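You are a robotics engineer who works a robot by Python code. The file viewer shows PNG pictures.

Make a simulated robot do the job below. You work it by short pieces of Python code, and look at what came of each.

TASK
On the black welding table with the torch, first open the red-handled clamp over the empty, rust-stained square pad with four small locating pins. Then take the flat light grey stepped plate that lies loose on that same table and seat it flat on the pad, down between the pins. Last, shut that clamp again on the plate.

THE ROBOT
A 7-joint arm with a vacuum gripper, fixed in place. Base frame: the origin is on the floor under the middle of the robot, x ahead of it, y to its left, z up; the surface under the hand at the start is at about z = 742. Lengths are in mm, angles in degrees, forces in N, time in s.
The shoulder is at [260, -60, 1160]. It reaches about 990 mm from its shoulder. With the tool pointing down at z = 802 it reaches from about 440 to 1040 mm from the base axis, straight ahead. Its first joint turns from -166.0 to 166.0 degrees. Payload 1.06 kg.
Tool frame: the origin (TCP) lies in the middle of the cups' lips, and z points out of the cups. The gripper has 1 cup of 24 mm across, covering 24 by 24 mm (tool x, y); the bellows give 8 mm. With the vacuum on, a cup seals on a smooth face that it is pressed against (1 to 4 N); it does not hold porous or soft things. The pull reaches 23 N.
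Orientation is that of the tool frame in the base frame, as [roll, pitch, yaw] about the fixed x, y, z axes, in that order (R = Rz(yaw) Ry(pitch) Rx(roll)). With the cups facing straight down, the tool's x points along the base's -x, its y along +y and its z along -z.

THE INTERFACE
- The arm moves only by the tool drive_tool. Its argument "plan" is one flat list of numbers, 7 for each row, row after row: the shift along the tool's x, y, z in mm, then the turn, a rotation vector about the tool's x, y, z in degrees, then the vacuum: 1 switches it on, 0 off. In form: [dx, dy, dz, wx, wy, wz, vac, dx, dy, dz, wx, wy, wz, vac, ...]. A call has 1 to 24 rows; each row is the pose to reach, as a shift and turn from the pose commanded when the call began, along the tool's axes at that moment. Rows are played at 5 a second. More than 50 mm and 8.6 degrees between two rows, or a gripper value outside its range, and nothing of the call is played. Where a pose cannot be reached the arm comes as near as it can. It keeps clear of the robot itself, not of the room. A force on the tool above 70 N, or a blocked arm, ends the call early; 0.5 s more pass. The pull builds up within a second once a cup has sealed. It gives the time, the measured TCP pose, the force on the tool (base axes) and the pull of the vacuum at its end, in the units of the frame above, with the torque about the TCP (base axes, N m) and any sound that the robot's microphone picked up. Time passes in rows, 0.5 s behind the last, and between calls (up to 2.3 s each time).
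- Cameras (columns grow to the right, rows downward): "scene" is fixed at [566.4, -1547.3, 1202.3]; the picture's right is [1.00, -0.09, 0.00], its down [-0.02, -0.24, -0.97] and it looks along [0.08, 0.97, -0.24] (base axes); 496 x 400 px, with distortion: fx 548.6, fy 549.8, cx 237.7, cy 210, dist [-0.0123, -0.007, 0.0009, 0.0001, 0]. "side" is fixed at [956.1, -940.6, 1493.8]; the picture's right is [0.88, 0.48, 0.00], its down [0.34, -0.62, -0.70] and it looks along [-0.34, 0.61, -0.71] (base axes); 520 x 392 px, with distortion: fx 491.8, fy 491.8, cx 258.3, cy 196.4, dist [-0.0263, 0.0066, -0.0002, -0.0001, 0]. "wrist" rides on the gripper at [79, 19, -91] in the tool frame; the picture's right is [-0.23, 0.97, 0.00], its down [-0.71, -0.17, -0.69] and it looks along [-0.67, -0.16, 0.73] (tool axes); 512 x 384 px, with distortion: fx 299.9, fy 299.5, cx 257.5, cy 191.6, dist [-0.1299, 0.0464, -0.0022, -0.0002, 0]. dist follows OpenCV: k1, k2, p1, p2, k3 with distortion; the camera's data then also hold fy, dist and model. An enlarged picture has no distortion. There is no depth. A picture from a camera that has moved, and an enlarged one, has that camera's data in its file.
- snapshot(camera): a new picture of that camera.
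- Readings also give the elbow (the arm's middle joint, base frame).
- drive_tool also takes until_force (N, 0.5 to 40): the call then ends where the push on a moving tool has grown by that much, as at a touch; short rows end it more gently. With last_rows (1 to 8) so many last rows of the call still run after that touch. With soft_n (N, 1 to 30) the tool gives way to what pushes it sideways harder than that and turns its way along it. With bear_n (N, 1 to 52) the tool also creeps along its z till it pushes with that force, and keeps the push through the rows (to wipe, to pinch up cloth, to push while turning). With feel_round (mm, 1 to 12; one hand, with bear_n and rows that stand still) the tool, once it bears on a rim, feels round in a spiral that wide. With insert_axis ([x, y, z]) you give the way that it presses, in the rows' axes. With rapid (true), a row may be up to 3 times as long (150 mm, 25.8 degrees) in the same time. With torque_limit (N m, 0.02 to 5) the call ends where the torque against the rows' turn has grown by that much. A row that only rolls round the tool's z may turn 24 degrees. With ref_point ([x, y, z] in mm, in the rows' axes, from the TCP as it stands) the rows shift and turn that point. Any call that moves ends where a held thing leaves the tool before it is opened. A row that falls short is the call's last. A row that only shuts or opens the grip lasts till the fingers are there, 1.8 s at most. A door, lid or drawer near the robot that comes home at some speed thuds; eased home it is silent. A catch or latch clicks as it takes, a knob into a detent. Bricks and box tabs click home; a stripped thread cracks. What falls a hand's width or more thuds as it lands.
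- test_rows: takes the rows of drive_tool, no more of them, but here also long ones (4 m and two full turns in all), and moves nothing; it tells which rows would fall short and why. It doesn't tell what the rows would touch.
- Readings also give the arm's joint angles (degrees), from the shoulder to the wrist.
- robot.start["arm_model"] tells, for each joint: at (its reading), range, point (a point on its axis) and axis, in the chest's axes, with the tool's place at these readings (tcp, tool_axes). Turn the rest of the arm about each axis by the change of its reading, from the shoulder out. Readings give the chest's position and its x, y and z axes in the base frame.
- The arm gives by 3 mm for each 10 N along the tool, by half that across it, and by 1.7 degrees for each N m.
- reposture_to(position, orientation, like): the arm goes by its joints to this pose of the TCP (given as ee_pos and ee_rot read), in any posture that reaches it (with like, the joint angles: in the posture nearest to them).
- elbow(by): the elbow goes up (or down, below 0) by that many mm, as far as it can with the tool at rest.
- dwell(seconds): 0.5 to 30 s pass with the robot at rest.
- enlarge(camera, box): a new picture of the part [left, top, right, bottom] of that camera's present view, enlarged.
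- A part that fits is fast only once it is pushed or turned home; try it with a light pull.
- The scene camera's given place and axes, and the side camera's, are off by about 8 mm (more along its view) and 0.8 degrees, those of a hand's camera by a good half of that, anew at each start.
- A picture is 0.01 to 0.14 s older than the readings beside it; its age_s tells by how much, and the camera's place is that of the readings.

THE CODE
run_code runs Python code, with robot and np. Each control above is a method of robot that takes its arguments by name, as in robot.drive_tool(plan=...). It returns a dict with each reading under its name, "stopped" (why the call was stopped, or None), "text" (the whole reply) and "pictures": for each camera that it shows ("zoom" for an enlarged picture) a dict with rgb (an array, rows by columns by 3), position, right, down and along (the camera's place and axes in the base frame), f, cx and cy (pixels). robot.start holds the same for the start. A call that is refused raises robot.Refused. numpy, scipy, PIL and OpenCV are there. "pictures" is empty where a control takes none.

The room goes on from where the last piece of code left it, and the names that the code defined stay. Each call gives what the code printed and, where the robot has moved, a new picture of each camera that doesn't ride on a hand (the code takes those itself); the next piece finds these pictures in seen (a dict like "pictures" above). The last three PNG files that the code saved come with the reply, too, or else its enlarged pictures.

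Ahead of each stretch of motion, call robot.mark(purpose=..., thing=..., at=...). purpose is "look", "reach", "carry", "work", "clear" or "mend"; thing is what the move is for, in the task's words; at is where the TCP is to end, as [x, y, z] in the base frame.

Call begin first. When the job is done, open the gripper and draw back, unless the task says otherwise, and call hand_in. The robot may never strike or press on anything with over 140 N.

Request:
begin()

```text
The code runs in /workdir/runs/start0.
clock: 0.0
ee_pos: [597.9, -380.6, 1089.2]
ee_rot: [-180.0, -0.1, -179.9]
wrist_force: [1.4, -0.7, 0.5]
torque: [0.03, -0.03, 0.03]
pull: 0.0
joint angles: [33.2, 20.8, -2.3, 116.6, 1.2, 42.6, -36.3]
elbow: [414.4, -161.9, 1529.8]
chest position: [261.1, -0.2, 1159.5]
chest axes: [[1.0, 0.0004, -0.001], [-0.0004, 1.0, 0.0007], [0.001, -0.0007, 1.0]]
at 0 s; pictures: scene, side
```

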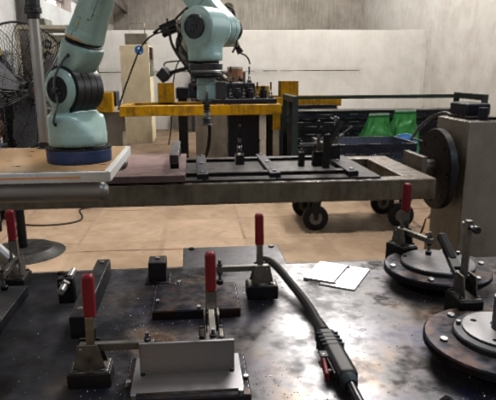

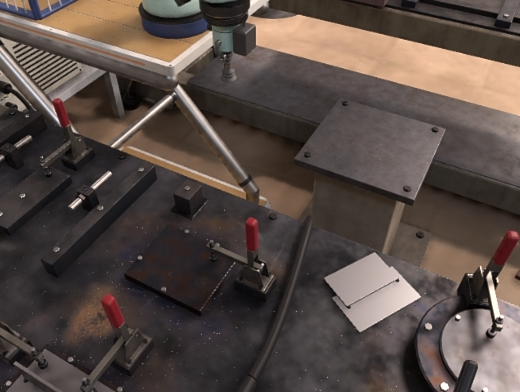

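```python
import numpy as np, cv2
from PIL import Image
print(robot.start.keys())
print(robot.start['text'])
print(robot.start['arm_model'])
for k,v in robot.start['pictures'].items():
    print(k,{a:b for a,b in v.items() if a!='rgb'})
w=robot.snapshot(camera='wrist')
print(w['text'])
def save(p,n): Image.fromarray(np.asarray(p['rgb']).astype(np.uint8)).save(n)
save(w['pictures']['wrist'],'w0.png')
z1=robot.enlarge(camera='side',box=[110,190,300,330])['pictures']['zoom']; save(z1,'z1.png')
z2=robot.enlarge(camera='side',box=[310,235,440,345])['pictures']['zoom']; save(z2,'z2.png')
print({a:b for a,b in z1.items() if a!='rgb'},z1['rgb'].shape)
```

```text
dict_keys(['stopped', 'text', 'clock', 'ee_pos', 'ee_rot', 'wrist_force', 'torque', 'pull', 'joint angles', 'elbow', 'chest position', 'chest axes', 'pictures', 'arm_model'])
clock: 0.0
ee_pos: [597.9, -380.6, 1089.2]
ee_rot: [-180.0, -0.1, -179.9]
wrist_force: [1.4, -0.7, 0.5]
torque: [0.03, -0.03, 0.03]
pull: 0.0
joint angles: [33.2, 20.8, -2.3, 116.6, 1.2, 42.6, -36.3]
elbow: [414.4, -161.9, 1529.8]
chest position: [261.1, -0.2, 1159.5]
chest axes: [[1.0, 0.0004, -0.001], [-0.0004, 1.0, 0.0007], [0.001, -0.0007, 1.0]]
{'at': [33.18, 20.81, -2.33, 116.57, 1.21, 42.63, -36.26], 'range': [[-164.0, 164.0], [-84.0, 118.0], [-147.0, 147.0], [2.0, 147.0], [-164.0, 164.0], [-115.0, 115.0], [-172.0, 172.0]], 'point': [[-1.0, -59.3, -149.4], [-1.2, -59.2, 0.6], [35.6, -83.2, 116.6], [151.4, -160.8, 373.3], [239.5, -224.4, 313.9], [335.6, -379.3, 130.7], [335.7, -379.3, 60.7]], 'axis': [[0.001, -0.0007, -1.0], [0.5472, 0.837, -0.0001], [0.2964, -0.1938, 0.9352], [0.5786, 0.8155, -0.0144], [0.547, -0.4011, -0.7348], [0.5912, 0.8065, -0.0002], [0.001, -0.0009, -1.0]], 'slides': [False, False, False, False, False, False, False],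 'tcp': [335.8, -379.5, -67.3], 'tool_axes': [[-1.0, -0.0004, -0.001], [-0.0004, 1.0, -0.0009], [0.001, -0.0009, -1.0]]}
scene {'position': array([  566.4, -1547.3,  1202.3]), 'right': array([ 0.9962, -0.0866,  0.    ]), 'down': array([-0.0207, -0.2385, -0.9709]), 'along': array([ 0.0841,  0.9673, -0.2394]), 'f': 548.6, 'cx': 237.7, 'cy': 210.0, 'fy': 549.8, 'dist': array([-0.0123, -0.007 ,  0.0009,  0.0001,  0.    ]), 'model': 'radial', 'age_s': 0.031}
wrist {'position': array([ 519.1, -361.8, 1181. ]), 'right': array([2.344e-01, 9.721e-01, 5.000e-04]), 'down': array([ 0.7095, -0.1714,  0.6835]), 'along': array([ 0.6646, -0.1599, -0.7299]), 'f': 299.9, 'cx': 257.5, 'cy': 191.6, 'fy': 299.5, 'dist': array([-0.1299,  0.0464, -0.0022, -0.0002,  0.    ]), 'model': 'radial', 'age_s': 0.049}
side {'position': array([ 956.1, -940.6, 1493.8]), 'right': array([0.8764, 0.4816, 0.    ]), 'down': array([ 0.3433, -0.6248, -0.7013]), 'along': array([-0.3377,  0.6146, -0.7129]), 'f': 491.8, 'cx': 258.3, 'cy': 196.4, 'fy': 491.8, 'dist': array([-0.0263,  0.0066, -0.0002, -0.0001,  0.    ]), 'model': 'radial', 'age_s': 0.032}
taken
{'position': array([ 956.1, -940.6, 1493.8]), 'right': array([0.8764, 0.4816, 0.    ]), 'down': array([ 0.3433, -0.6248, -0.7013]), 'along': array([-0.3377,  0.6146, -0.7129]), 'f': 1340.8, 'cx': 405.9, 'cy': 21.4, 'age_s': 0.032} (392, 520, 3)
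at 0 s; pictures: w0.png, z1.png, z2.png
```

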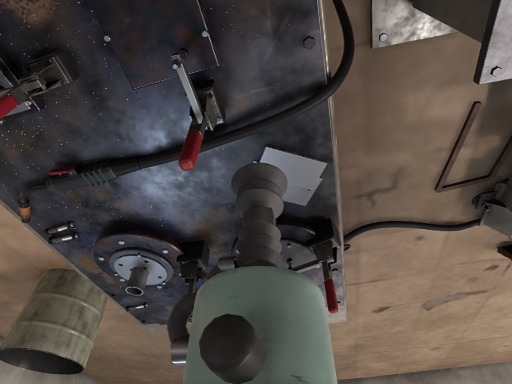

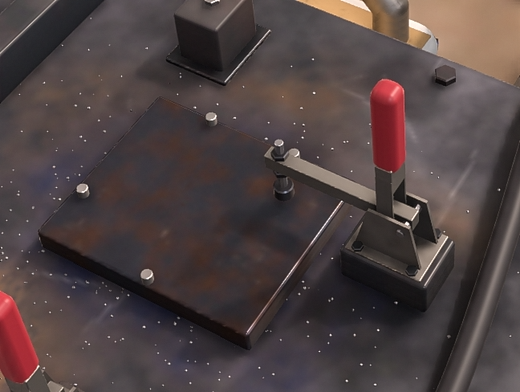

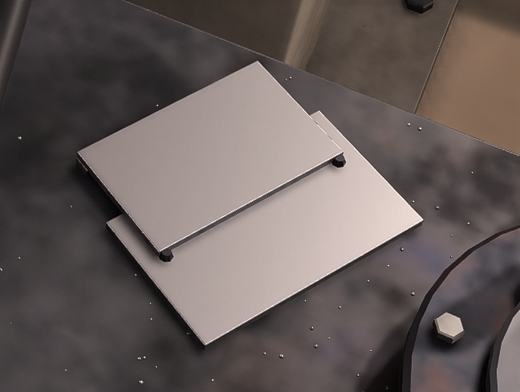

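```python
Z={}
def zoom(cam,box,name,scale=2):
    p=robot.enlarge(camera=cam,box=box)['pictures']['zoom']; Z[name]=p
    im=Image.fromarray(np.asarray(p['rgb']).astype(np.uint8))
    im=im.resize((im.width*scale,im.height*scale),Image.BICUBIC); im.save(name+'.png')
    print(name,p['f'],p['cx'],p['cy'],p['rgb'].shape)
    return p
zoom('side',[195,210,305,305],'s_clamp')
zoom('scene',[195,205,315,305],'c_clamp')
zoom('wrist',[130,40,290,180],'w_clamp')
```

```text
s_clamp 2022.9 294.0 -56.1 (392, 520, 3)
c_clamp 2166.1 179.5 19.8 (394, 496, 3)
w_clamp 779.4 386.5 414.1 (384, 512, 3)
at 0 s; pictures: s_clamp.png, c_clamp.png, w_clamp.png
```

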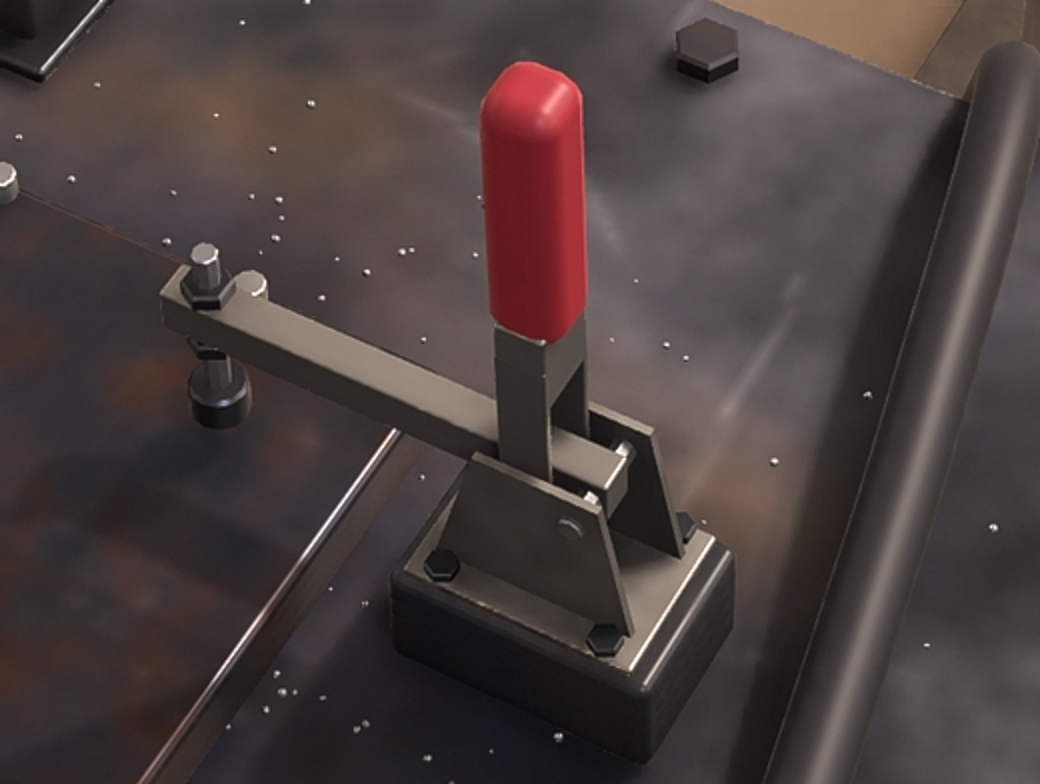

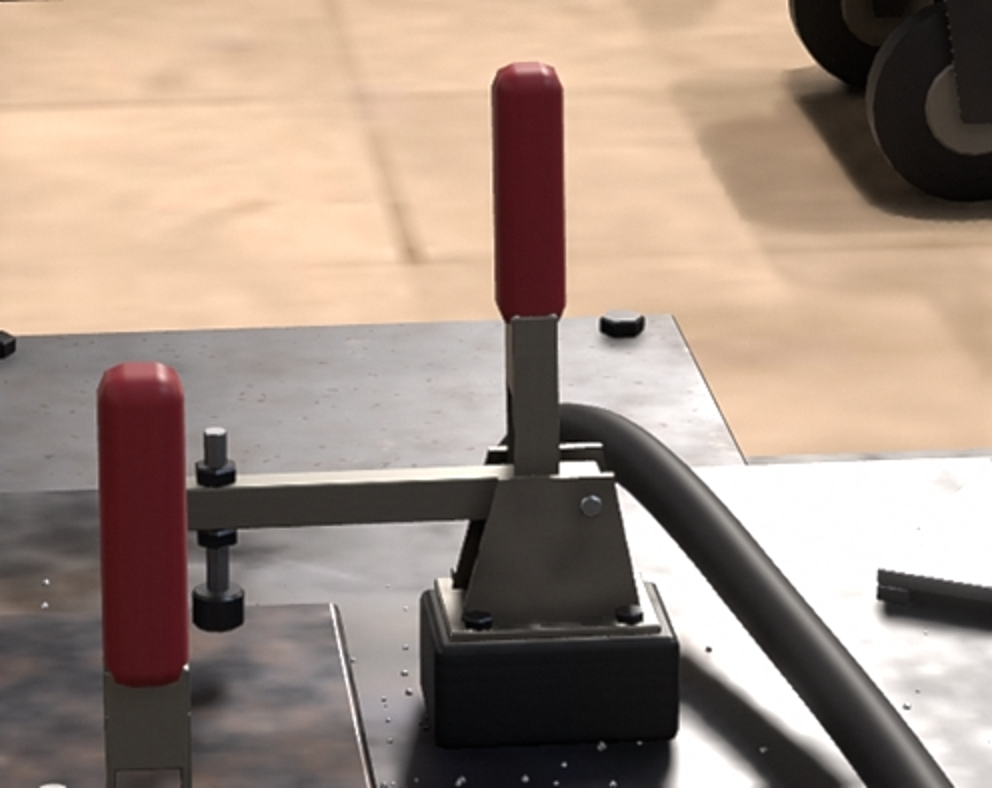

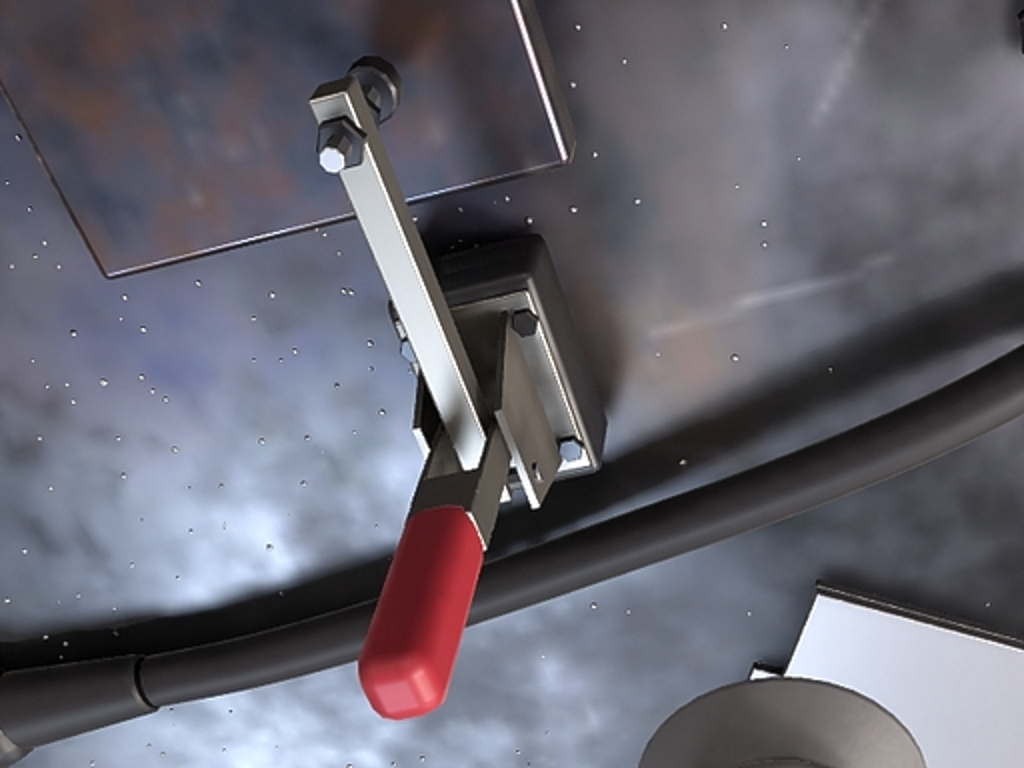

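```python
zoom('side',[118,218,248,318],'s_pad')
zoom('scene',[145,255,250,335],'c_pad')
zoom('wrist',[90,0,230,105],'w_pad')
```

```text
s_pad 1915.7 554.2 -84.1 (392, 520, 3)
c_pad 2590.0 437.9 -203.5 (394, 496, 3)
w_pad 970.2 593.0 667.3 (384, 512, 3)
at 0 s; pictures: s_pad.png, c_pad.png, w_pad.png
```

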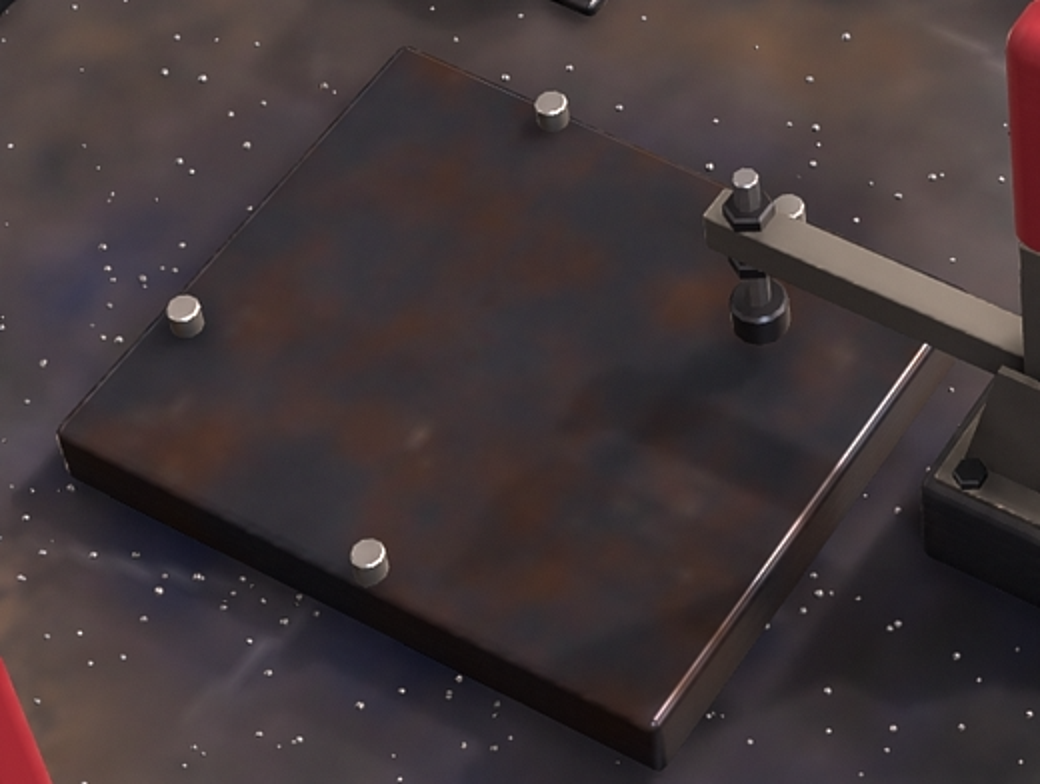

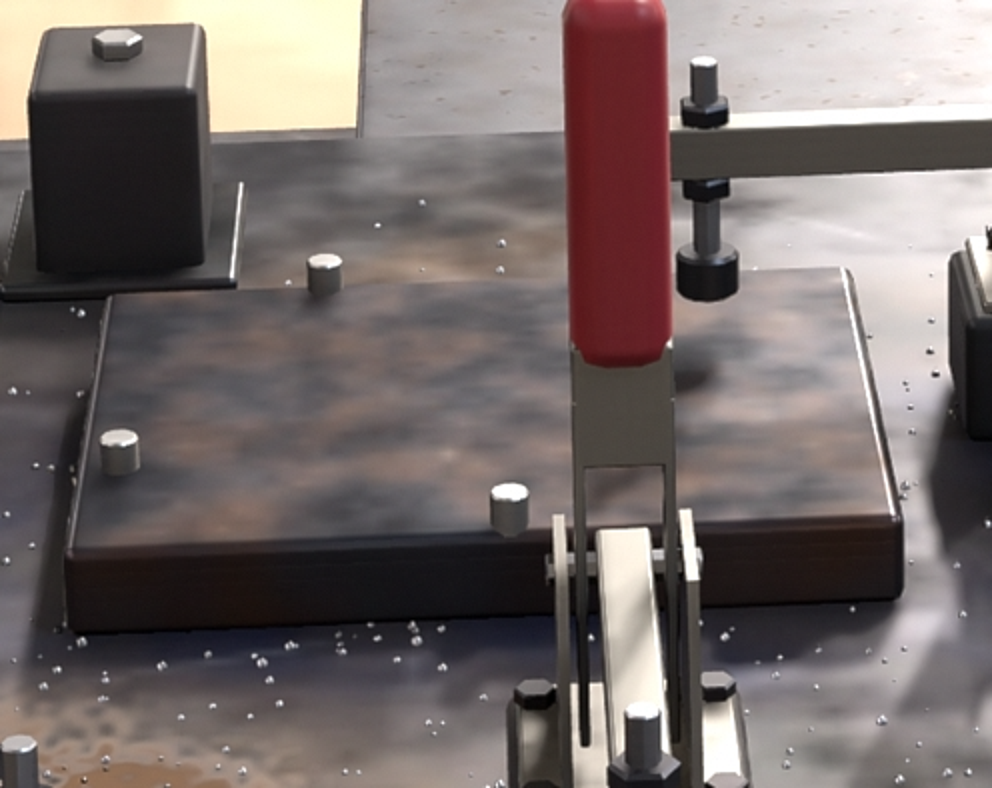

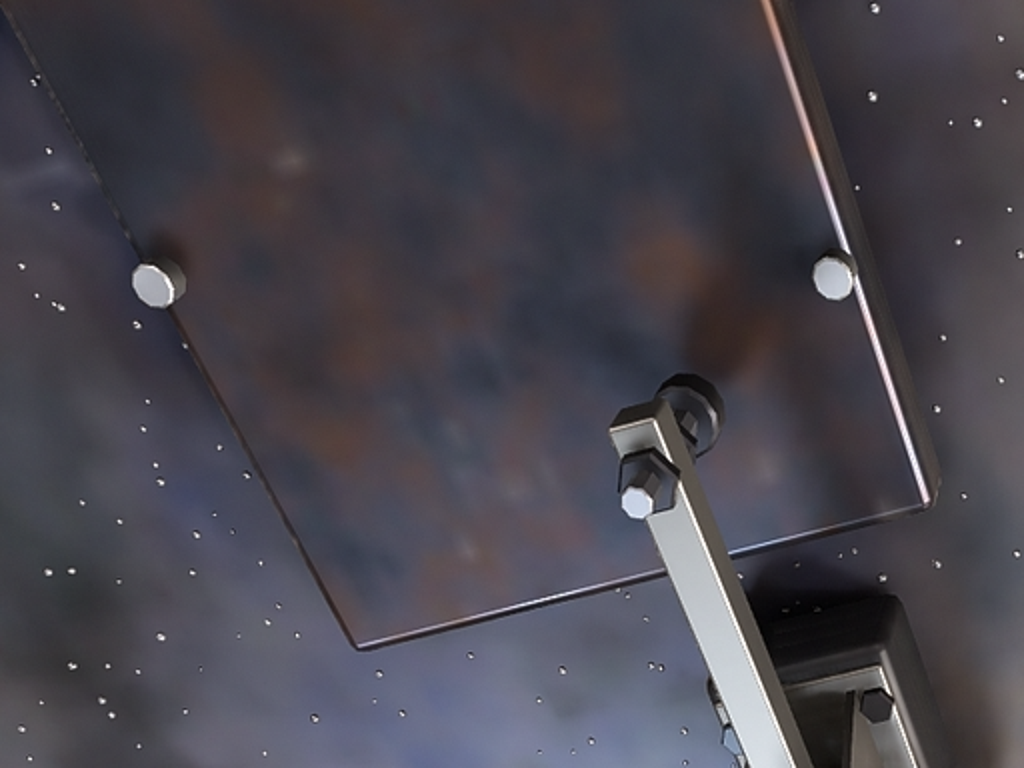

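```python
zoom('side',[315,248,430,336],'s_plate')
zoom('scene',[295,243,378,310],'c_plate')
zoom('wrist',[245,138,340,212],'w_plate')
```

```text
s_plate 2170.7 -246.2 -228.1 (392, 520, 3)
c_plate 3232.5 -334.4 -194.2 (394, 496, 3)
w_plate 1533.8 74.2 277.8 (384, 512, 3)
at 0 s; pictures: s_plate.png, c_plate.png, w_plate.png
```

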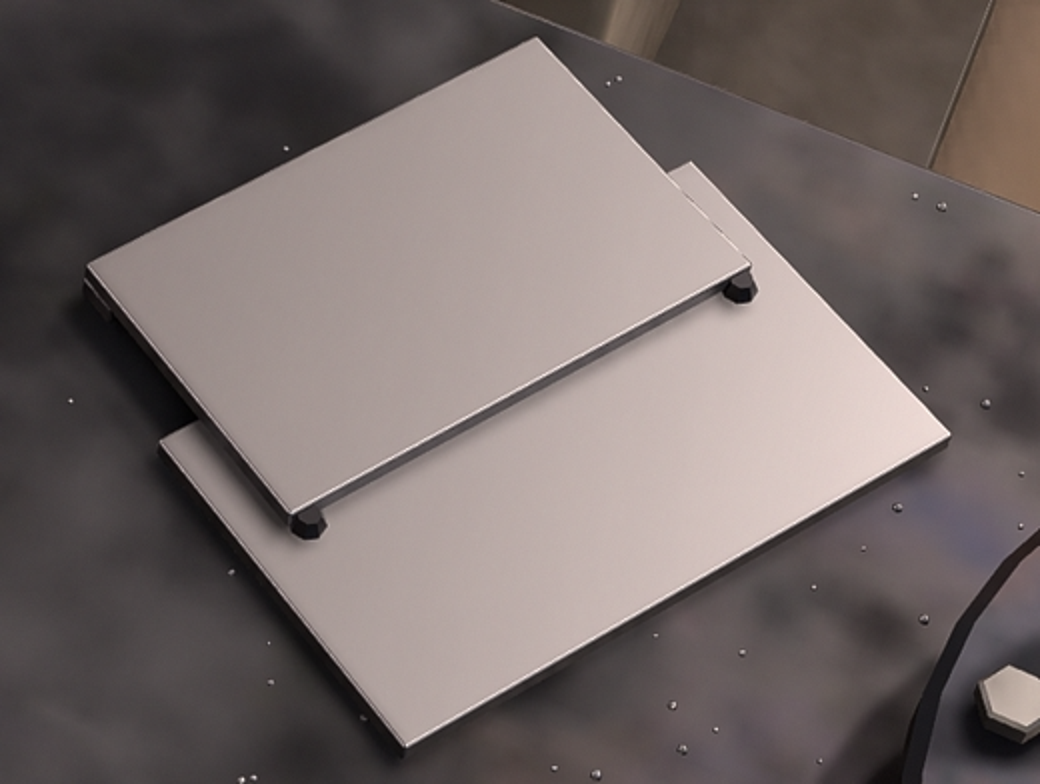

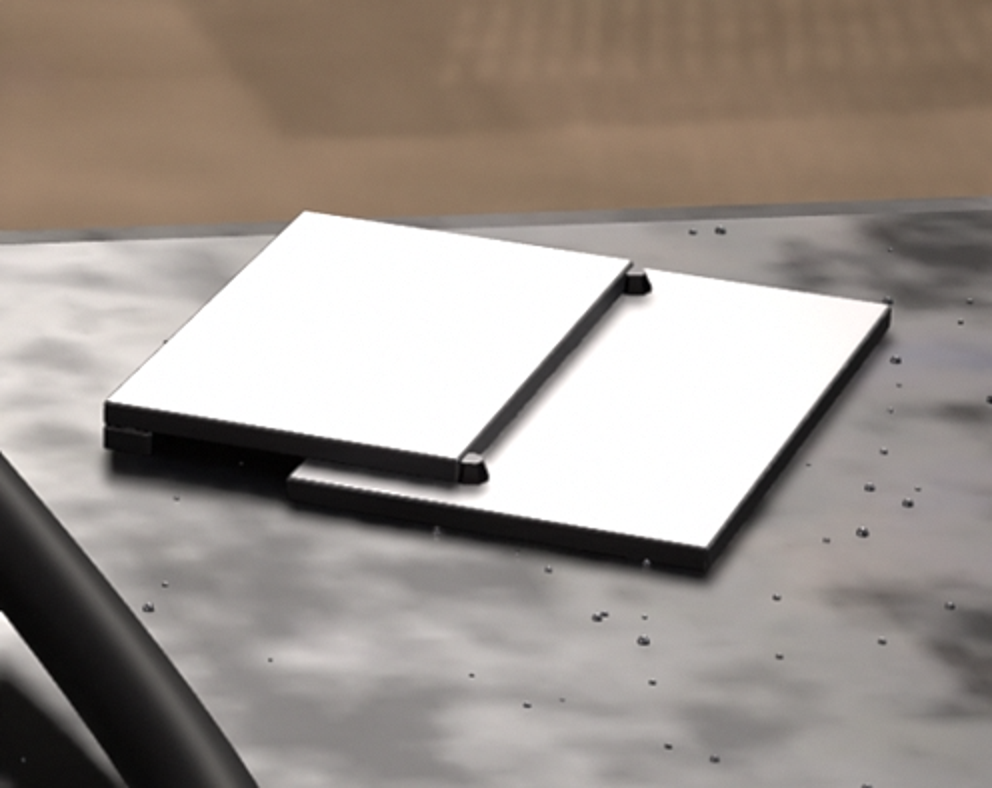

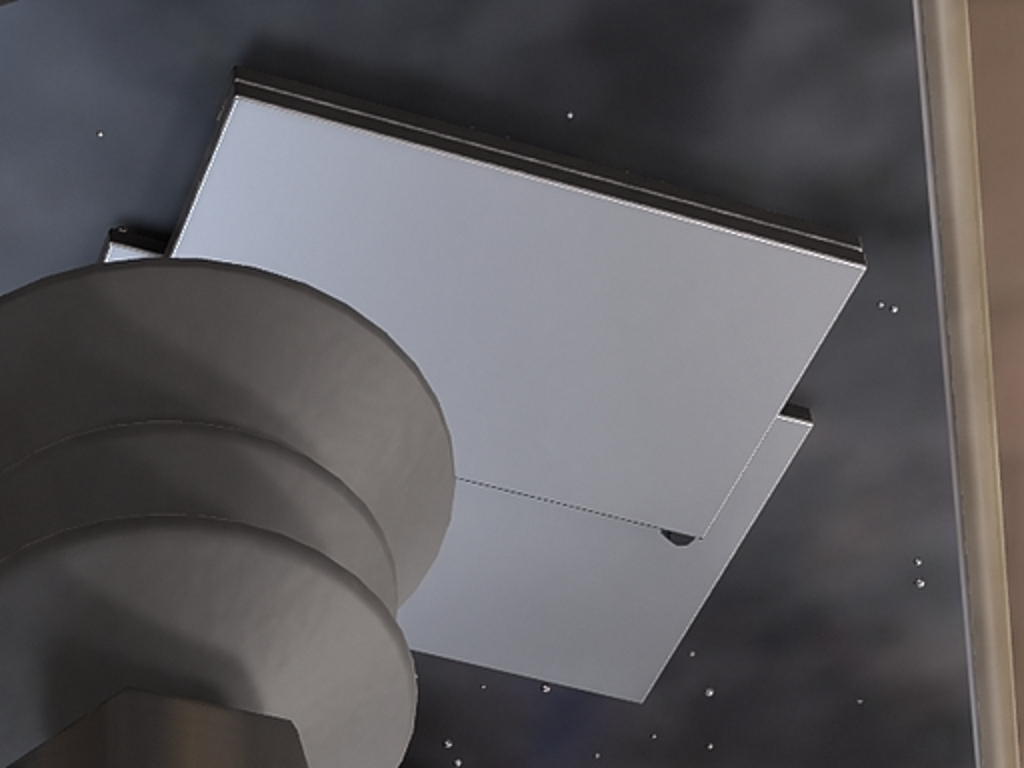

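```python
zoom('side',[175,0,295,95],'s_tool0')
zoom('scene',[140,45,270,145],'c_tool0')
zoom('wrist',[180,145,340,290],'w_tool0')
```

```text
s_tool0 2010.8 355.5 806.5 (392, 520, 3)
c_tool0 2089.3 372.7 634.8 (394, 496, 3)
w_tool0 776.2 249.1 122.1 (384, 512, 3)
at 0 s; pictures: s_tool0.png, c_tool0.png, w_tool0.png
```

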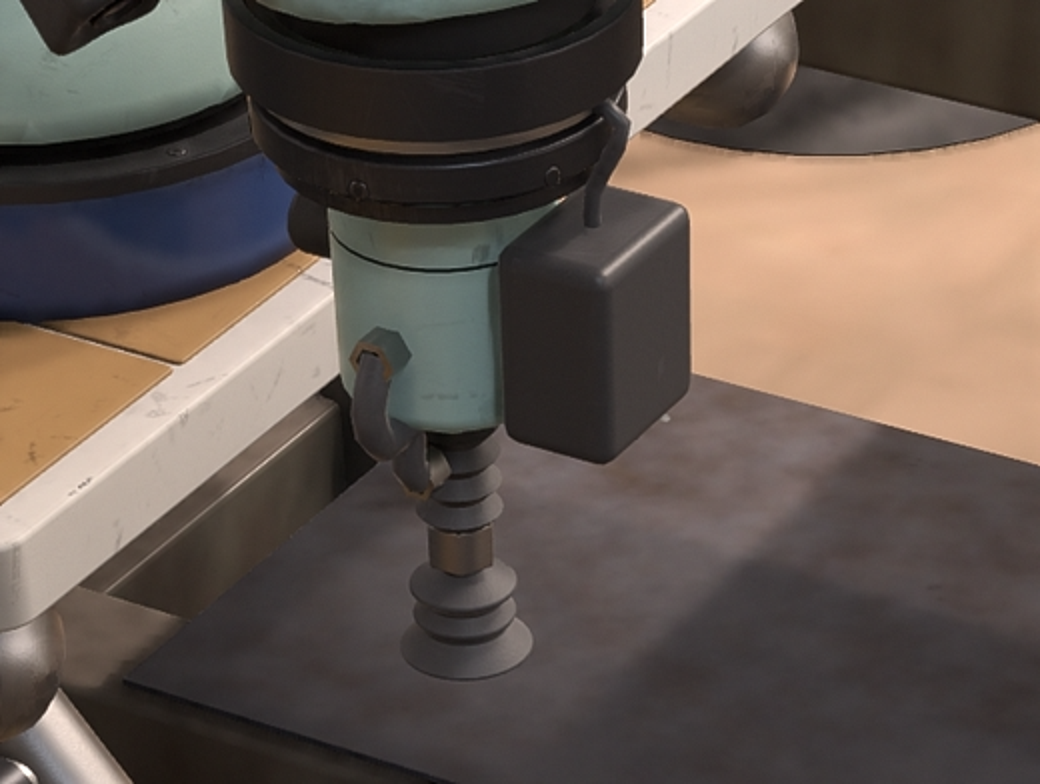

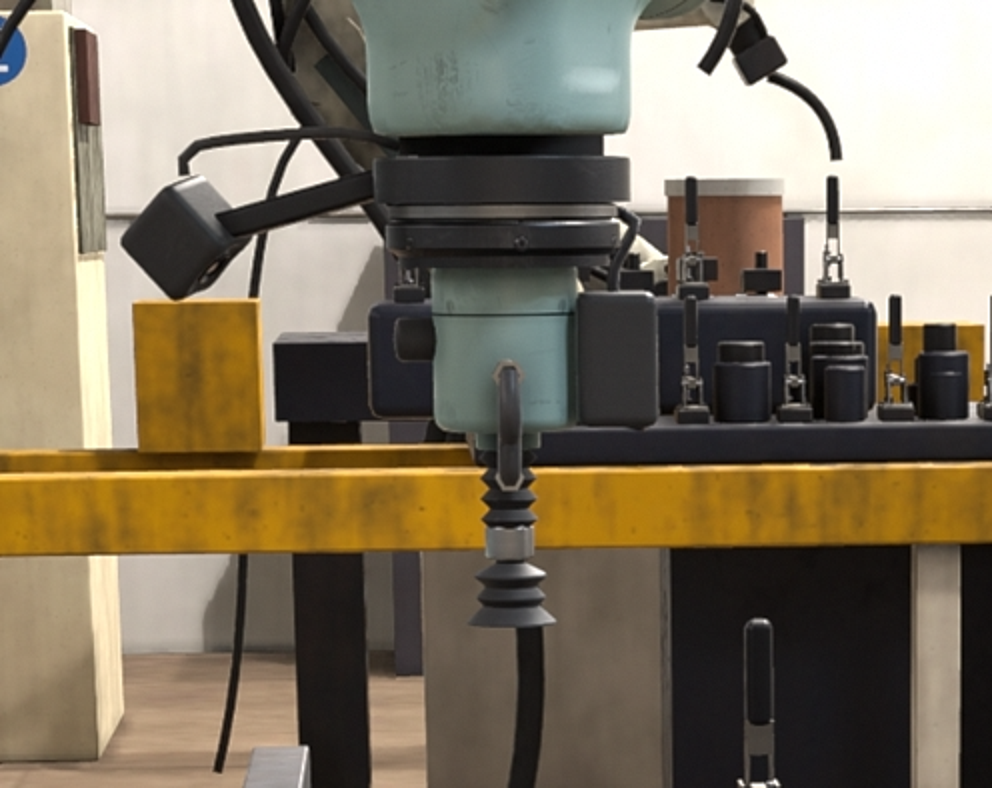

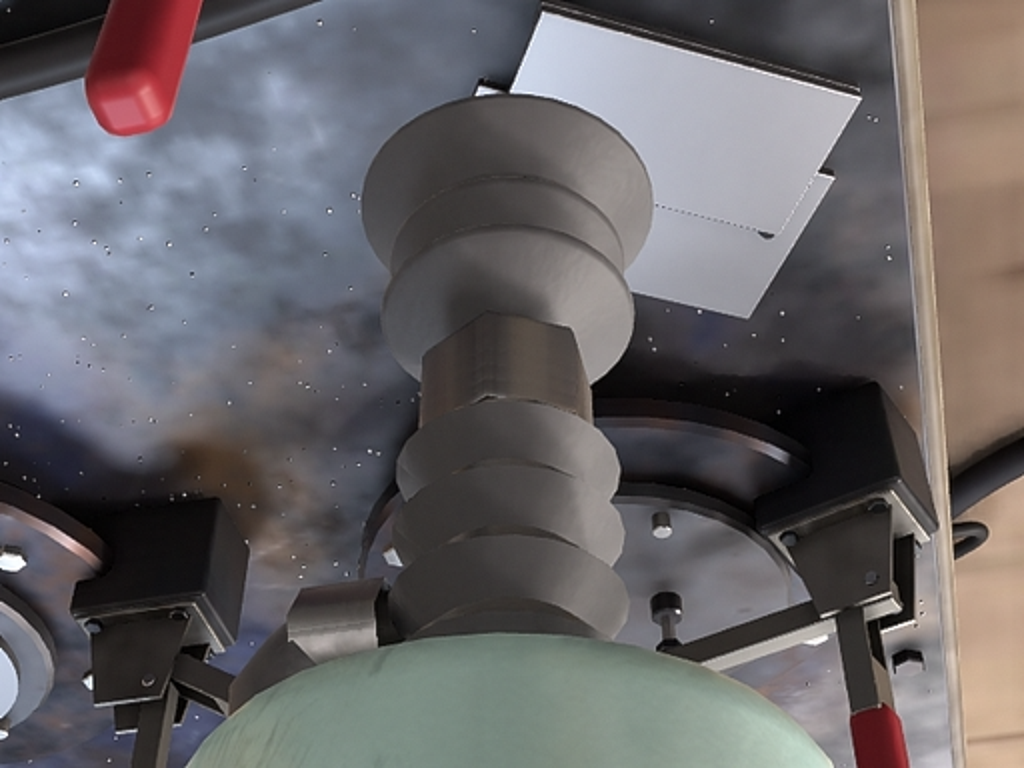

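```python
from scipy.spatial.transform import Rotation as Rot
from scipy.optimize import least_squares
np.set_printoptions(precision=2,suppress=True,linewidth=150)
def Rof(rpy): return Rot.from_euler('xyz',rpy,degrees=True).as_matrix()
CAM={'s':0,'c':1,'w':2}
obs=[]
def O(pt,**kw):
    for k,v in kw.items(): obs.append((pt,k,np.array(v,float)))
O('A',s_plate=(88,266),c_plate=(106,402),w_plate=(236,96))
O('B',s_plate=(537,38),c_plate=(305,211),w_plate=(866,267))
O('C',s_plate=(751,265),c_plate=(632,261),w_plate=(702,539))
O('D',s_plate=(290,515),c_plate=(459,459))
O('E',s_plate=(160,443),c_plate=(289,478),w_plate=(108,241))
O('F',s_plate=(690,162),w_plate=(813,424))
O('G',s_plate=(950,434),c_plate=(890,306),w_plate=(642,703))
O('H',s_plate=(406,747),c_plate=(708,548))
O('P1',s_pad=(368,553),c_pad=(509,490),w_pad=(153,285))
O('P2',s_pad=(183,308),c_pad=(119,436))
O('P3',s_pad=(551,103),c_pad=(324,260))
O('P4',s_pad=(789,206),w_pad=(833,277),s_clamp=(250,284))
O('spin',s_pad=(745,178),c_pad=(703,62),w_pad=(637,502),s_clamp=(204,253),c_clamp=(215,432),w_clamp=(332,159))
O('htop',s_clamp=(531,88),c_clamp=(527,66),w_clamp=(400,695))
O('b1',s_clamp=(442,563),c_clamp=(478,617))
O('b2',s_clamp=(604,637),c_clamp=(628,611))
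O('piv',s_clamp=(569,528),c_clamp=(591,505))
O('t1',s_plate=(286,148),w_plate=(570,115),c_plate=(166,342))
O('t2',s_plate=(71,400),w_plate=(100,133))
O('t3',s_plate=(608,84),w_plate=(881,305))
O('t4',s_plate=(619,78),w_plate=(894,309))
O('t5',s_plate=(915,196),w_plate=(918,562),c_plate=(693,232))
O('t6',s_plate=(942,206),w_plate=(920,583),c_plate=(720,230))
O('t7',s_plate=(986,404),w_plate=(709,692),c_plate=(888,300))
O('t8',s_plate=(898,507),w_plate=(546,688),c_plate=(895,360))
O('t9',s_clamp=(774,461),w_clamp=(735,357))
O('pad_nr',s_pad=(657,724),c_pad=(898,517),w_pad=(359,648),w_clamp=(108,276))
O('pad_nl',s_pad=(60,433),c_pad=(69,549))
O('pad_fl',s_pad=(405,47),c_pad=(109,296))
O('pad_fr',c_pad=(845,268),w_pad=(927,504),w_clamp=(565,161))
O('cup0',s_tool0=(467,647),c_tool0=(512,624),w_tool0=(507,207))
known={'cup0':(np.array(robot.start['ee_pos']),0.5)}
groups=[list('ABCD'),list('EFGH'),['P1','P2','P3','P4'],['t%d'%i for i in range(1,10)],['pad_nr','pad_nl','pad_fl','pad_fr'],['b1','b2']]
def campose(name,cp):
    p=Z[name]; i=CAM[name[0]]
    Rc=np.array([p['right'],p['down'],p['along']]).T
    return np.array(p['position'])+Rc@cp[i,:3], Rc@Rot.from_rotvec(np.radians(cp[i,3:])).as_matrix()
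def proj(name,X,cp=None):
    if cp is None: cp=CP
    p=Z[name]; c,Rc=campose(name,cp); q=(np.asarray(X)-c)@Rc
    return np.stack([(p['f']*q[...,0]/q[...,2]+p['cx'])*2+0.5,(p['f']*q[...,1]/q[...,2]+p['cy'])*2+0.5],-1)
def ray(name,uv,cp=None):
    if cp is None: cp=CP
    p=Z[name]; c,Rc=campose(name,cp)
    d=Rc@np.array([((uv[0]-.5)/2-p['cx'])/p['f'],((uv[1]-.5)/2-p['cy'])/p['f'],1]); return c,d/np.linalg.norm(d)
def onz(name,uv,z):
    c,d=ray(name,uv); return c+d*(z-c[2])/d[2]
def tri(l,cp=None):
    A=np.zeros((3,3));b=np.zeros(3)
    for n,uv in l:
        c,d=ray(n,uv,cp); M=np.eye(3)-np.outer(d,d); A+=M;b+=M@c
    return np.linalg.solve(A,b)
CP=np.zeros((3,6))
def BA(verbose=True):
    global CP,PT
    names=list(dict.fromkeys(o[0] for o in obs))
    X0=np.array([known[n][0] if n in known else tri([(k,v) for p,k,v in obs if p==n]) for n in names])
    ix={n:i for i,n in enumerate(names)}
    sig=np.array([[5,5,9,.5,.5,.5],[5,5,9,.5,.5,.5],[3,3,4,.3,.3,.3]])
    def res(x):
        cp=x[:18].reshape(3,6); X=x[18:].reshape(-1,3)
        r=[(proj(k,X[ix[p]],cp)-v)/1.5 for p,k,v in obs]
        r.append((cp/sig).ravel())
        for n,(v,s) in known.items(): r.append((X[ix[n]]-v)/s)
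        for g in groups:
            z=np.array([X[ix[n],2] for n in g]); r.append((z-z.mean())/0.2)
        return np.concatenate(r)
    s=least_squares(res,np.r_[CP.ravel(),X0.ravel()],loss='soft_l1',f_scale=2)
    CP=s.x[:18].reshape(3,6); X=s.x[18:].reshape(-1,3); PT={n:X[ix[n]] for n in names}
    sd=np.sqrt(np.diag(np.linalg.inv(s.jac.T@s.jac)))[18:].reshape(-1,3)
    print(CP, 'cost',s.cost)
    if verbose:
        for n in names: print(n,PT[n],sd[ix[n]],[round(float(np.linalg.norm(proj(k,PT[n])-v)),1) for p,k,v in obs if p==n])
BA()
for a,b in ['AB','BC','CD','DA','EF','FG','GH','HE']:
    d=PT[b]-PT[a]; print(a,b,np.linalg.norm(d),np.degrees(np.arctan2(d[1],d[0])))
for a,b in [('pad_nl','pad_nr'),('pad_fl','pad_fr'),('pad_nl','pad_fl'),('pad_nr','pad_fr'),('P3','P4'),('b1','b2'),('spin','htop')]:
    d=PT[b]-PT[a]; print(a,b,np.linalg.norm(d[:2]),np.degrees(np.arctan2(d[1],d[0])))
```

```text
[[ 0.7  -3.66  5.45  0.39 -0.01  0.29]
 [-0.45  3.73  0.06 -0.32 -0.27  0.35]
 [-0.24  0.15 -9.09  0.24 -0.15 -0.14]] cost 12.770421530237414
A [ 804.31 -417.04  754.22] [1.52 1.2  2.27] [0.4, 0.6, 0.5]
B [ 865.8  -316.22  754.31] [1.91 1.43 2.28] [0.2, 1.1, 1.0]
C [ 924.14 -352.01  754.35] [2.25 1.47 2.28] [0.2, 0.5, 0.5]
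D [ 862.78 -452.99  754.37] [1.86 1.34 2.28] [0.8, 0.9]
E [ 832.79 -446.43  749.23] [1.69 1.29 2.31] [1.1, 0.5, 1.2]
F [ 904.67 -328.37  749.24] [2.14 1.49 2.32] [0.4, 0.2]
G [ 971.49 -369.07  749.3 ] [2.53 1.57 2.32] [0.8, 0.5, 0.6]
H [ 899.93 -486.81  749.27] [2.09 1.47 2.31] [0.3, 0.3]
P1 [ 570.05 -583.35  771.04] [0.94 1.55 2.15] [0.6, 0.6, 0.5]
P2 [ 490.36 -548.31  771.06] [1.14 1.47 2.16] [0.7, 0.5]
P3 [ 530.52 -453.71  771.02] [0.92 1.19 2.16] [0.3, 0.3]
P4 [ 599.89 -453.62  770.99] [0.76 1.03 2.16] [0.6, 0.4, 0.8]
spin [ 614.59 -488.79  827.1 ] [0.74 1.05 1.8 ] [0.6, 0.7, 0.9, 1.0, 0.7, 0.3]
htop [ 695.64 -488.38  922.12] [0.91 1.02 1.24] [0.6, 0.3, 0.9]
b1 [ 681.04 -505.36  779.87] [0.97 1.27 2.12] [0.2, 0.2]
b2 [ 720.27 -505.39  779.87] [1.12 1.29 2.12] [0.3, 0.4]
piv [ 710.64 -502.52  808.41] [1.06 1.27 1.97] [0.3, 0.4]
t1 [ 827.59 -362.62  745.15] [1.67 1.28 2.34] [0.4, 0.5, 1.4]
t2 [ 812.46 -442.88  745.19] [1.58 1.26 2.34] [0.4, 0.4]
t3 [ 882.41 -313.36  745.21] [2.01 1.49 2.35] [0.1, 0.1]
t4 [ 883.94 -310.99  745.24] [2.02 1.5  2.35] [1.0, 0.7]
t5 [ 948.89 -311.19  745.19] [2.42 1.63 2.35] [0.1, 0.3, 0.4]
t6 [ 954.62 -311.14  745.26] [2.45 1.64 2.35] [0.2, 0.5, 0.3]
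t7 [ 975.87 -355.36  745.24] [2.57 1.6  2.35] [0.5, 0.1, 0.7]
t8 [ 966.92 -387.69  745.2 ] [2.5  1.54 2.35] [0.5, 0.4, 0.8]
t9 [ 720.32 -423.89  745.21] [1.12 1.13 2.34] [0.0, 0.0]
pad_nr [ 647.84 -585.9   763.19] [0.98 1.59 2.2 ] [1.2, 1.1, 0.1, 1.0]
pad_nl [ 482.63 -586.6   763.34] [1.23 1.66 2.21] [1.6, 2.2]
pad_fl [ 482.35 -450.62  763.22] [1.12 1.27 2.21] [0.3, 0.6]
pad_fr [ 647.6  -451.34  763.3 ] [0.83 1.04 2.2 ] [0.6, 0.2, 0.2]
cup0 [ 597.98 -380.63 1089.15] [0.5  0.49 0.49] [0.4, 0.2, 0.2]
A B 118.08832129768935 58.62173047341491
B C 68.44308435338866 -31.526628712907552
C D 118.15547365285029 -121.28670531046969
D A 68.63226100260529 148.4178178266827
E F 138.2167054954332 58.667960587413475
F G 78.24578789330816 -31.347726083843988
G H 137.77534680456122 -121.29112375240466
H E 78.3452774177002 148.9751010229597
pad_nl pad_nr 165.21013472447834 0.24087737567177228
pad_fl pad_fr 165.24730159086863 -0.24862682009486886
pad_nl pad_fl 135.9722218923927 90.1168771080266
pad_nr pad_fr 134.56053040446292 90.10231841990883
P3 P4 69.37305414597611 0.0802450696068301
b1 b2 39.23202492718754 -0.040522981648277924
spin htop 81.05631752463572 0.28897246836300067
at 0 s; pictures: none, as the robot has not moved
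```

```python
zoom('scene',[385,205,496,320],'c_open')
zoom('side',[400,220,520,392],'s_other')
zoom('scene',[55,265,175,395],'c_other')
```

```text
c_open 1878.7 -416.0 17.5 (394, 496, 3)
s_other 1106.3 -77.8 -53.4 (392, 520, 3)
c_other 1663.0 620.5 -166.5 (394, 496, 3)
at 0 s; pictures: c_open.png, s_other.png, c_other.png
```

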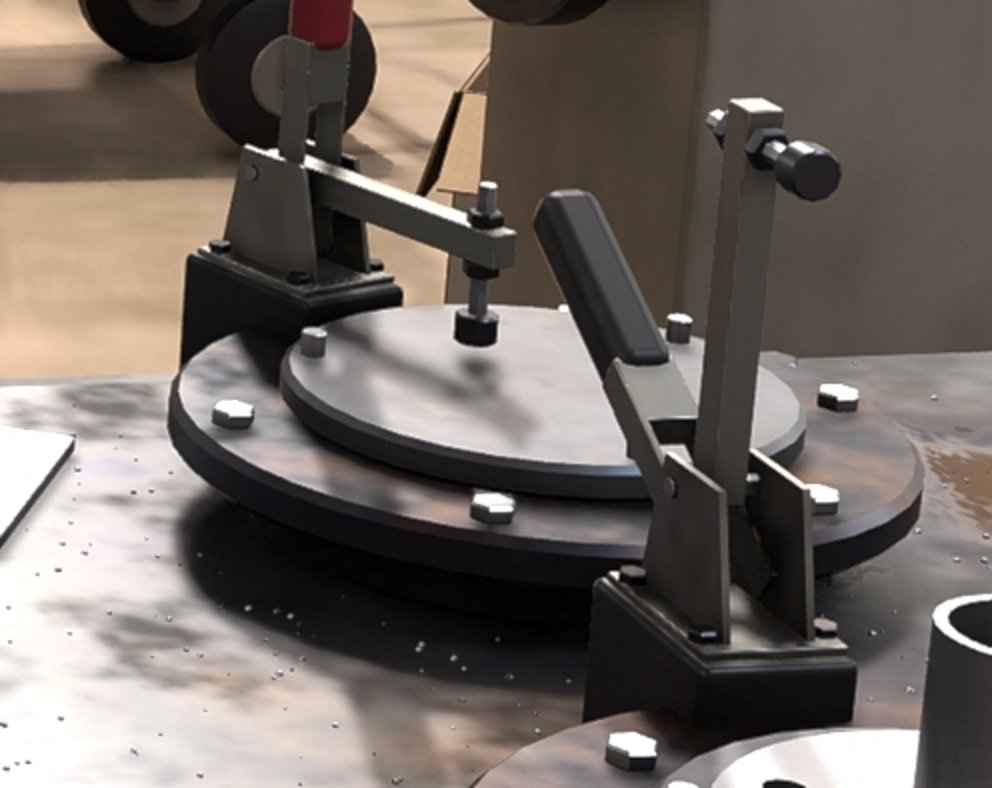

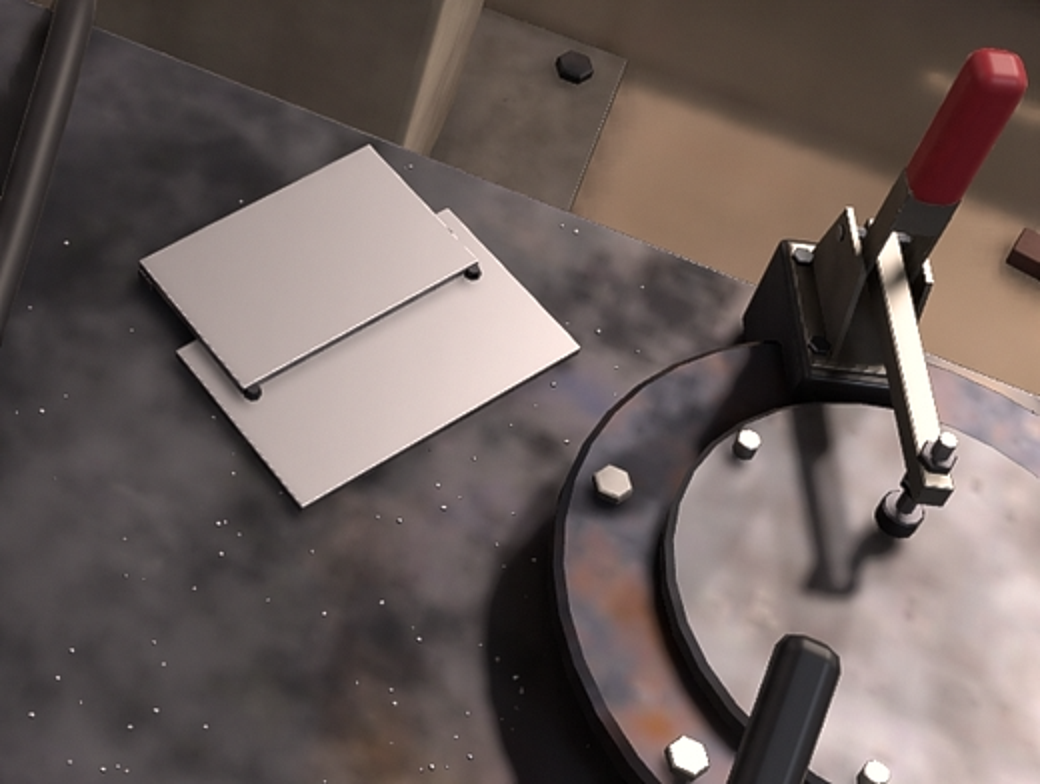

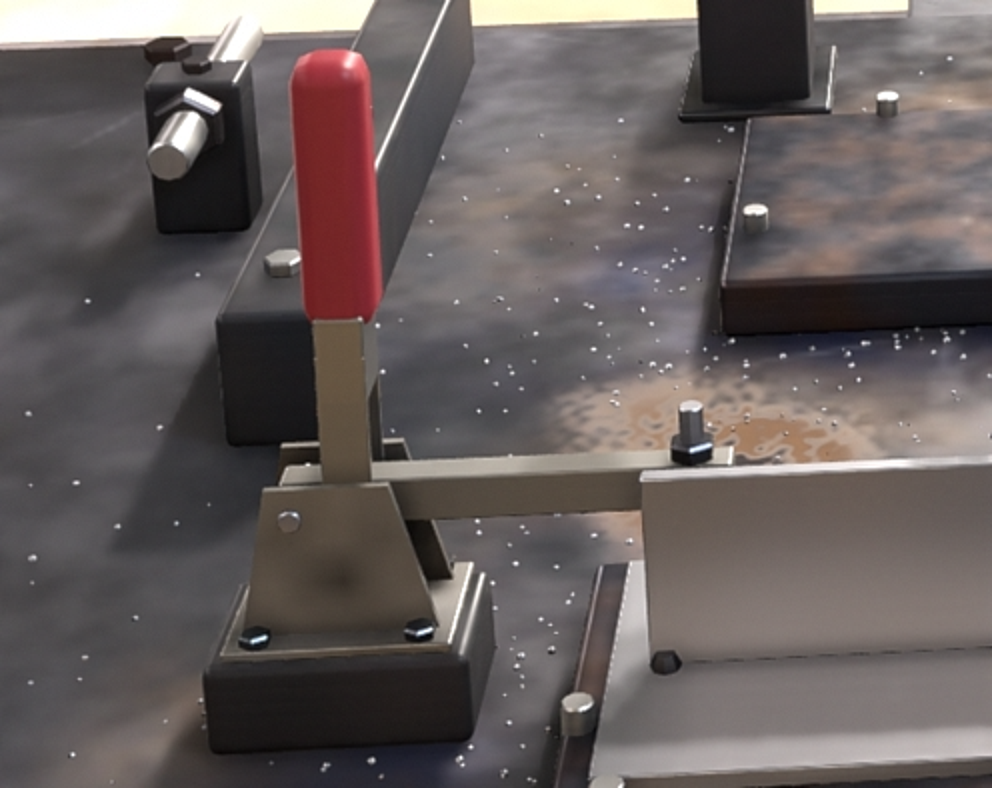

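```python
tip=tri([('c_open',(565,207)),('s_other',(806,652))])
pv=tri([('c_open',(670,488)),('w_tool0',(149,682))])
bb=tri([('c_open',(631,571)),('w_tool0',(178,615))])
bf=tri([('c_open',(704,630)),('w_tool0',(93,627))])
bf2=onz('c_open',(826,622),bf[2])
print(tip,pv,bb,bf,bf2)
ax=(bb-bf); ax[2]=0; print(np.linalg.norm(ax)); ax/=np.linalg.norm(ax); lat=np.array([ax[1],-ax[0],0]); print(ax,(bf2-bf)@lat,(bf2-bf)@ax)
c0=pv+lat*14
def onplane(name,uv,p0,n):
    c,d=ray(name,uv); n=np.array(n,float); return c+d*((np.array(p0)-c)@n)/(d@n)
def loc(p): return np.array([(p-c0)@ax,(p-c0)@lat,p[2]-c0[2]])
print('tip',loc(tip),'bolts',loc(bb),loc(bf))
for n,uv in dict(tip=(565,207),bartop=(755,104),foot=(818,175),spin=(713,121),gripend=(637,365)).items(): print(n,loc(onplane('c_open',uv,c0,lat)))
for n,uv in dict(s1=(617,365),s2=(665,465),s3=(604,385)).items(): print(n,loc(onplane('c_open',uv,c0-lat*10,lat)))
for n,uv in dict(e1=(771,578),e2=(757,598)).items(): print(n,loc(onplane('c_open',uv,c0+lat*8.5,lat)))
# my clamp
y0=-488.6
for n,uv in dict(hl=(492,100),hr=(563,100),hl2=(496,305),hr2=(566,305),foot=(218,626),htop=(527,66)).items(): print(n,onplane('c_clamp',uv,[0,y0,0],[0,1,0]))
for n,uv in dict(bt=(300,485),bb=(300,525)).items(): print(n,onplane('c_clamp',uv,[0,y0-6,0],[0,1,0]))
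for n,uv in dict(barend=(161,293),barend2=(164,327)).items(): print(n,onplane('s_clamp',uv,[0,y0-6,0],[0,1,0]))
print(onz('w_clamp',(359,670),912),onz('w_clamp',(447,695),912))
# tool dims
for n,uv in dict(cupl=(468,624),cupr=(556,624),bel=(475,575),nut_b=(486,558),nut_t=(486,528),bel2=(481,500),neck=(470,445),bodybl=(436,430),boxbr=(658,425),boxtr=(658,293),knob=(395,340),flange=(386,255),flange2=(630,160),caml=(121,242),camb=(178,300),camt=(200,175),wristl=(366,130)).items():
    print(n,onplane('c_tool0',uv,[0,-380.6,0],[0,1,0])-np.array(robot.start['ee_pos']))
zoom('wrist',[120,230,230,384],'w_open')
```

```text
[1054.42 -540.75  880.73] [1042.28 -641.08  833.44] [1038.41 -631.09  805.23] [1039.13 -670.98  804.9 ] [1073.36 -669.01  804.9 ]
39.89925857690126
[-0.02  1.    0.  ] 34.25235180893323 1.3496538643013631
tip [100.1   -0.05  47.29] bolts [ 10.06 -17.68 -28.21] [-29.84 -17.68 -28.54]
tip [99.71 -0.   47.34]
bartop [  2.28   0.   104.59]
foot [-30.92   0.    94.91]
spin [22.41 -0.   94.45]
gripend [50.29  0.   16.09]
s1 [ 42.45 -10.    19.22]
s2 [ 11.75 -10.     1.33]
s3 [ 48.63 -10.    11.2 ]
e1 [-14.05   8.5  -21.69]
e2 [ -8.29   8.5  -29.78]
hl [ 686.59 -488.6   913.5 ]
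hr [ 704.8  -488.6   912.96]
hl2 [ 687.65 -488.6   858.77]
hr2 [ 705.83 -488.6   858.16]
foot [ 614.65 -488.6   773.38]
htop [ 695.54 -488.6   922.18]
bt [ 636.12 -494.6   813.76]
bb [ 636.01 -494.6   802.81]
barend [ 606.22 -494.6   815.3 ]
barend2 [ 605.89 -494.6   803.49]
[ 694.18 -499.25  912.  ] [ 705.25 -482.94  912.  ]
cupl [-12.05   0.     0.17]
cupr [12.29  0.   -0.19]
bel [-9.81  0.   13.56]
nut_b [-6.68  0.   18.16]
nut_t [-6.5   0.   26.33]
bel2 [-7.7   0.   33.94]
neck [-10.38   0.    48.82]
bodybl [-19.56   0.    52.96]
boxbr [41.28  0.   53.63]
boxtr [41.71  0.   88.93]
knob [-30.08   0.    77.09]
flange [-31.89   0.    99.57]
flange2 [ 34.55   0.   124.01]
caml [-102.82    0.    103.52]
camb [-88.21   0.    88.19]
camt [-81.05   0.   120.82]
wristl [-36.33   0.   132.23]
w_open 678.8 454.9 -87.5 (384, 512, 3)
at 0 s; pictures: w_open.png
```

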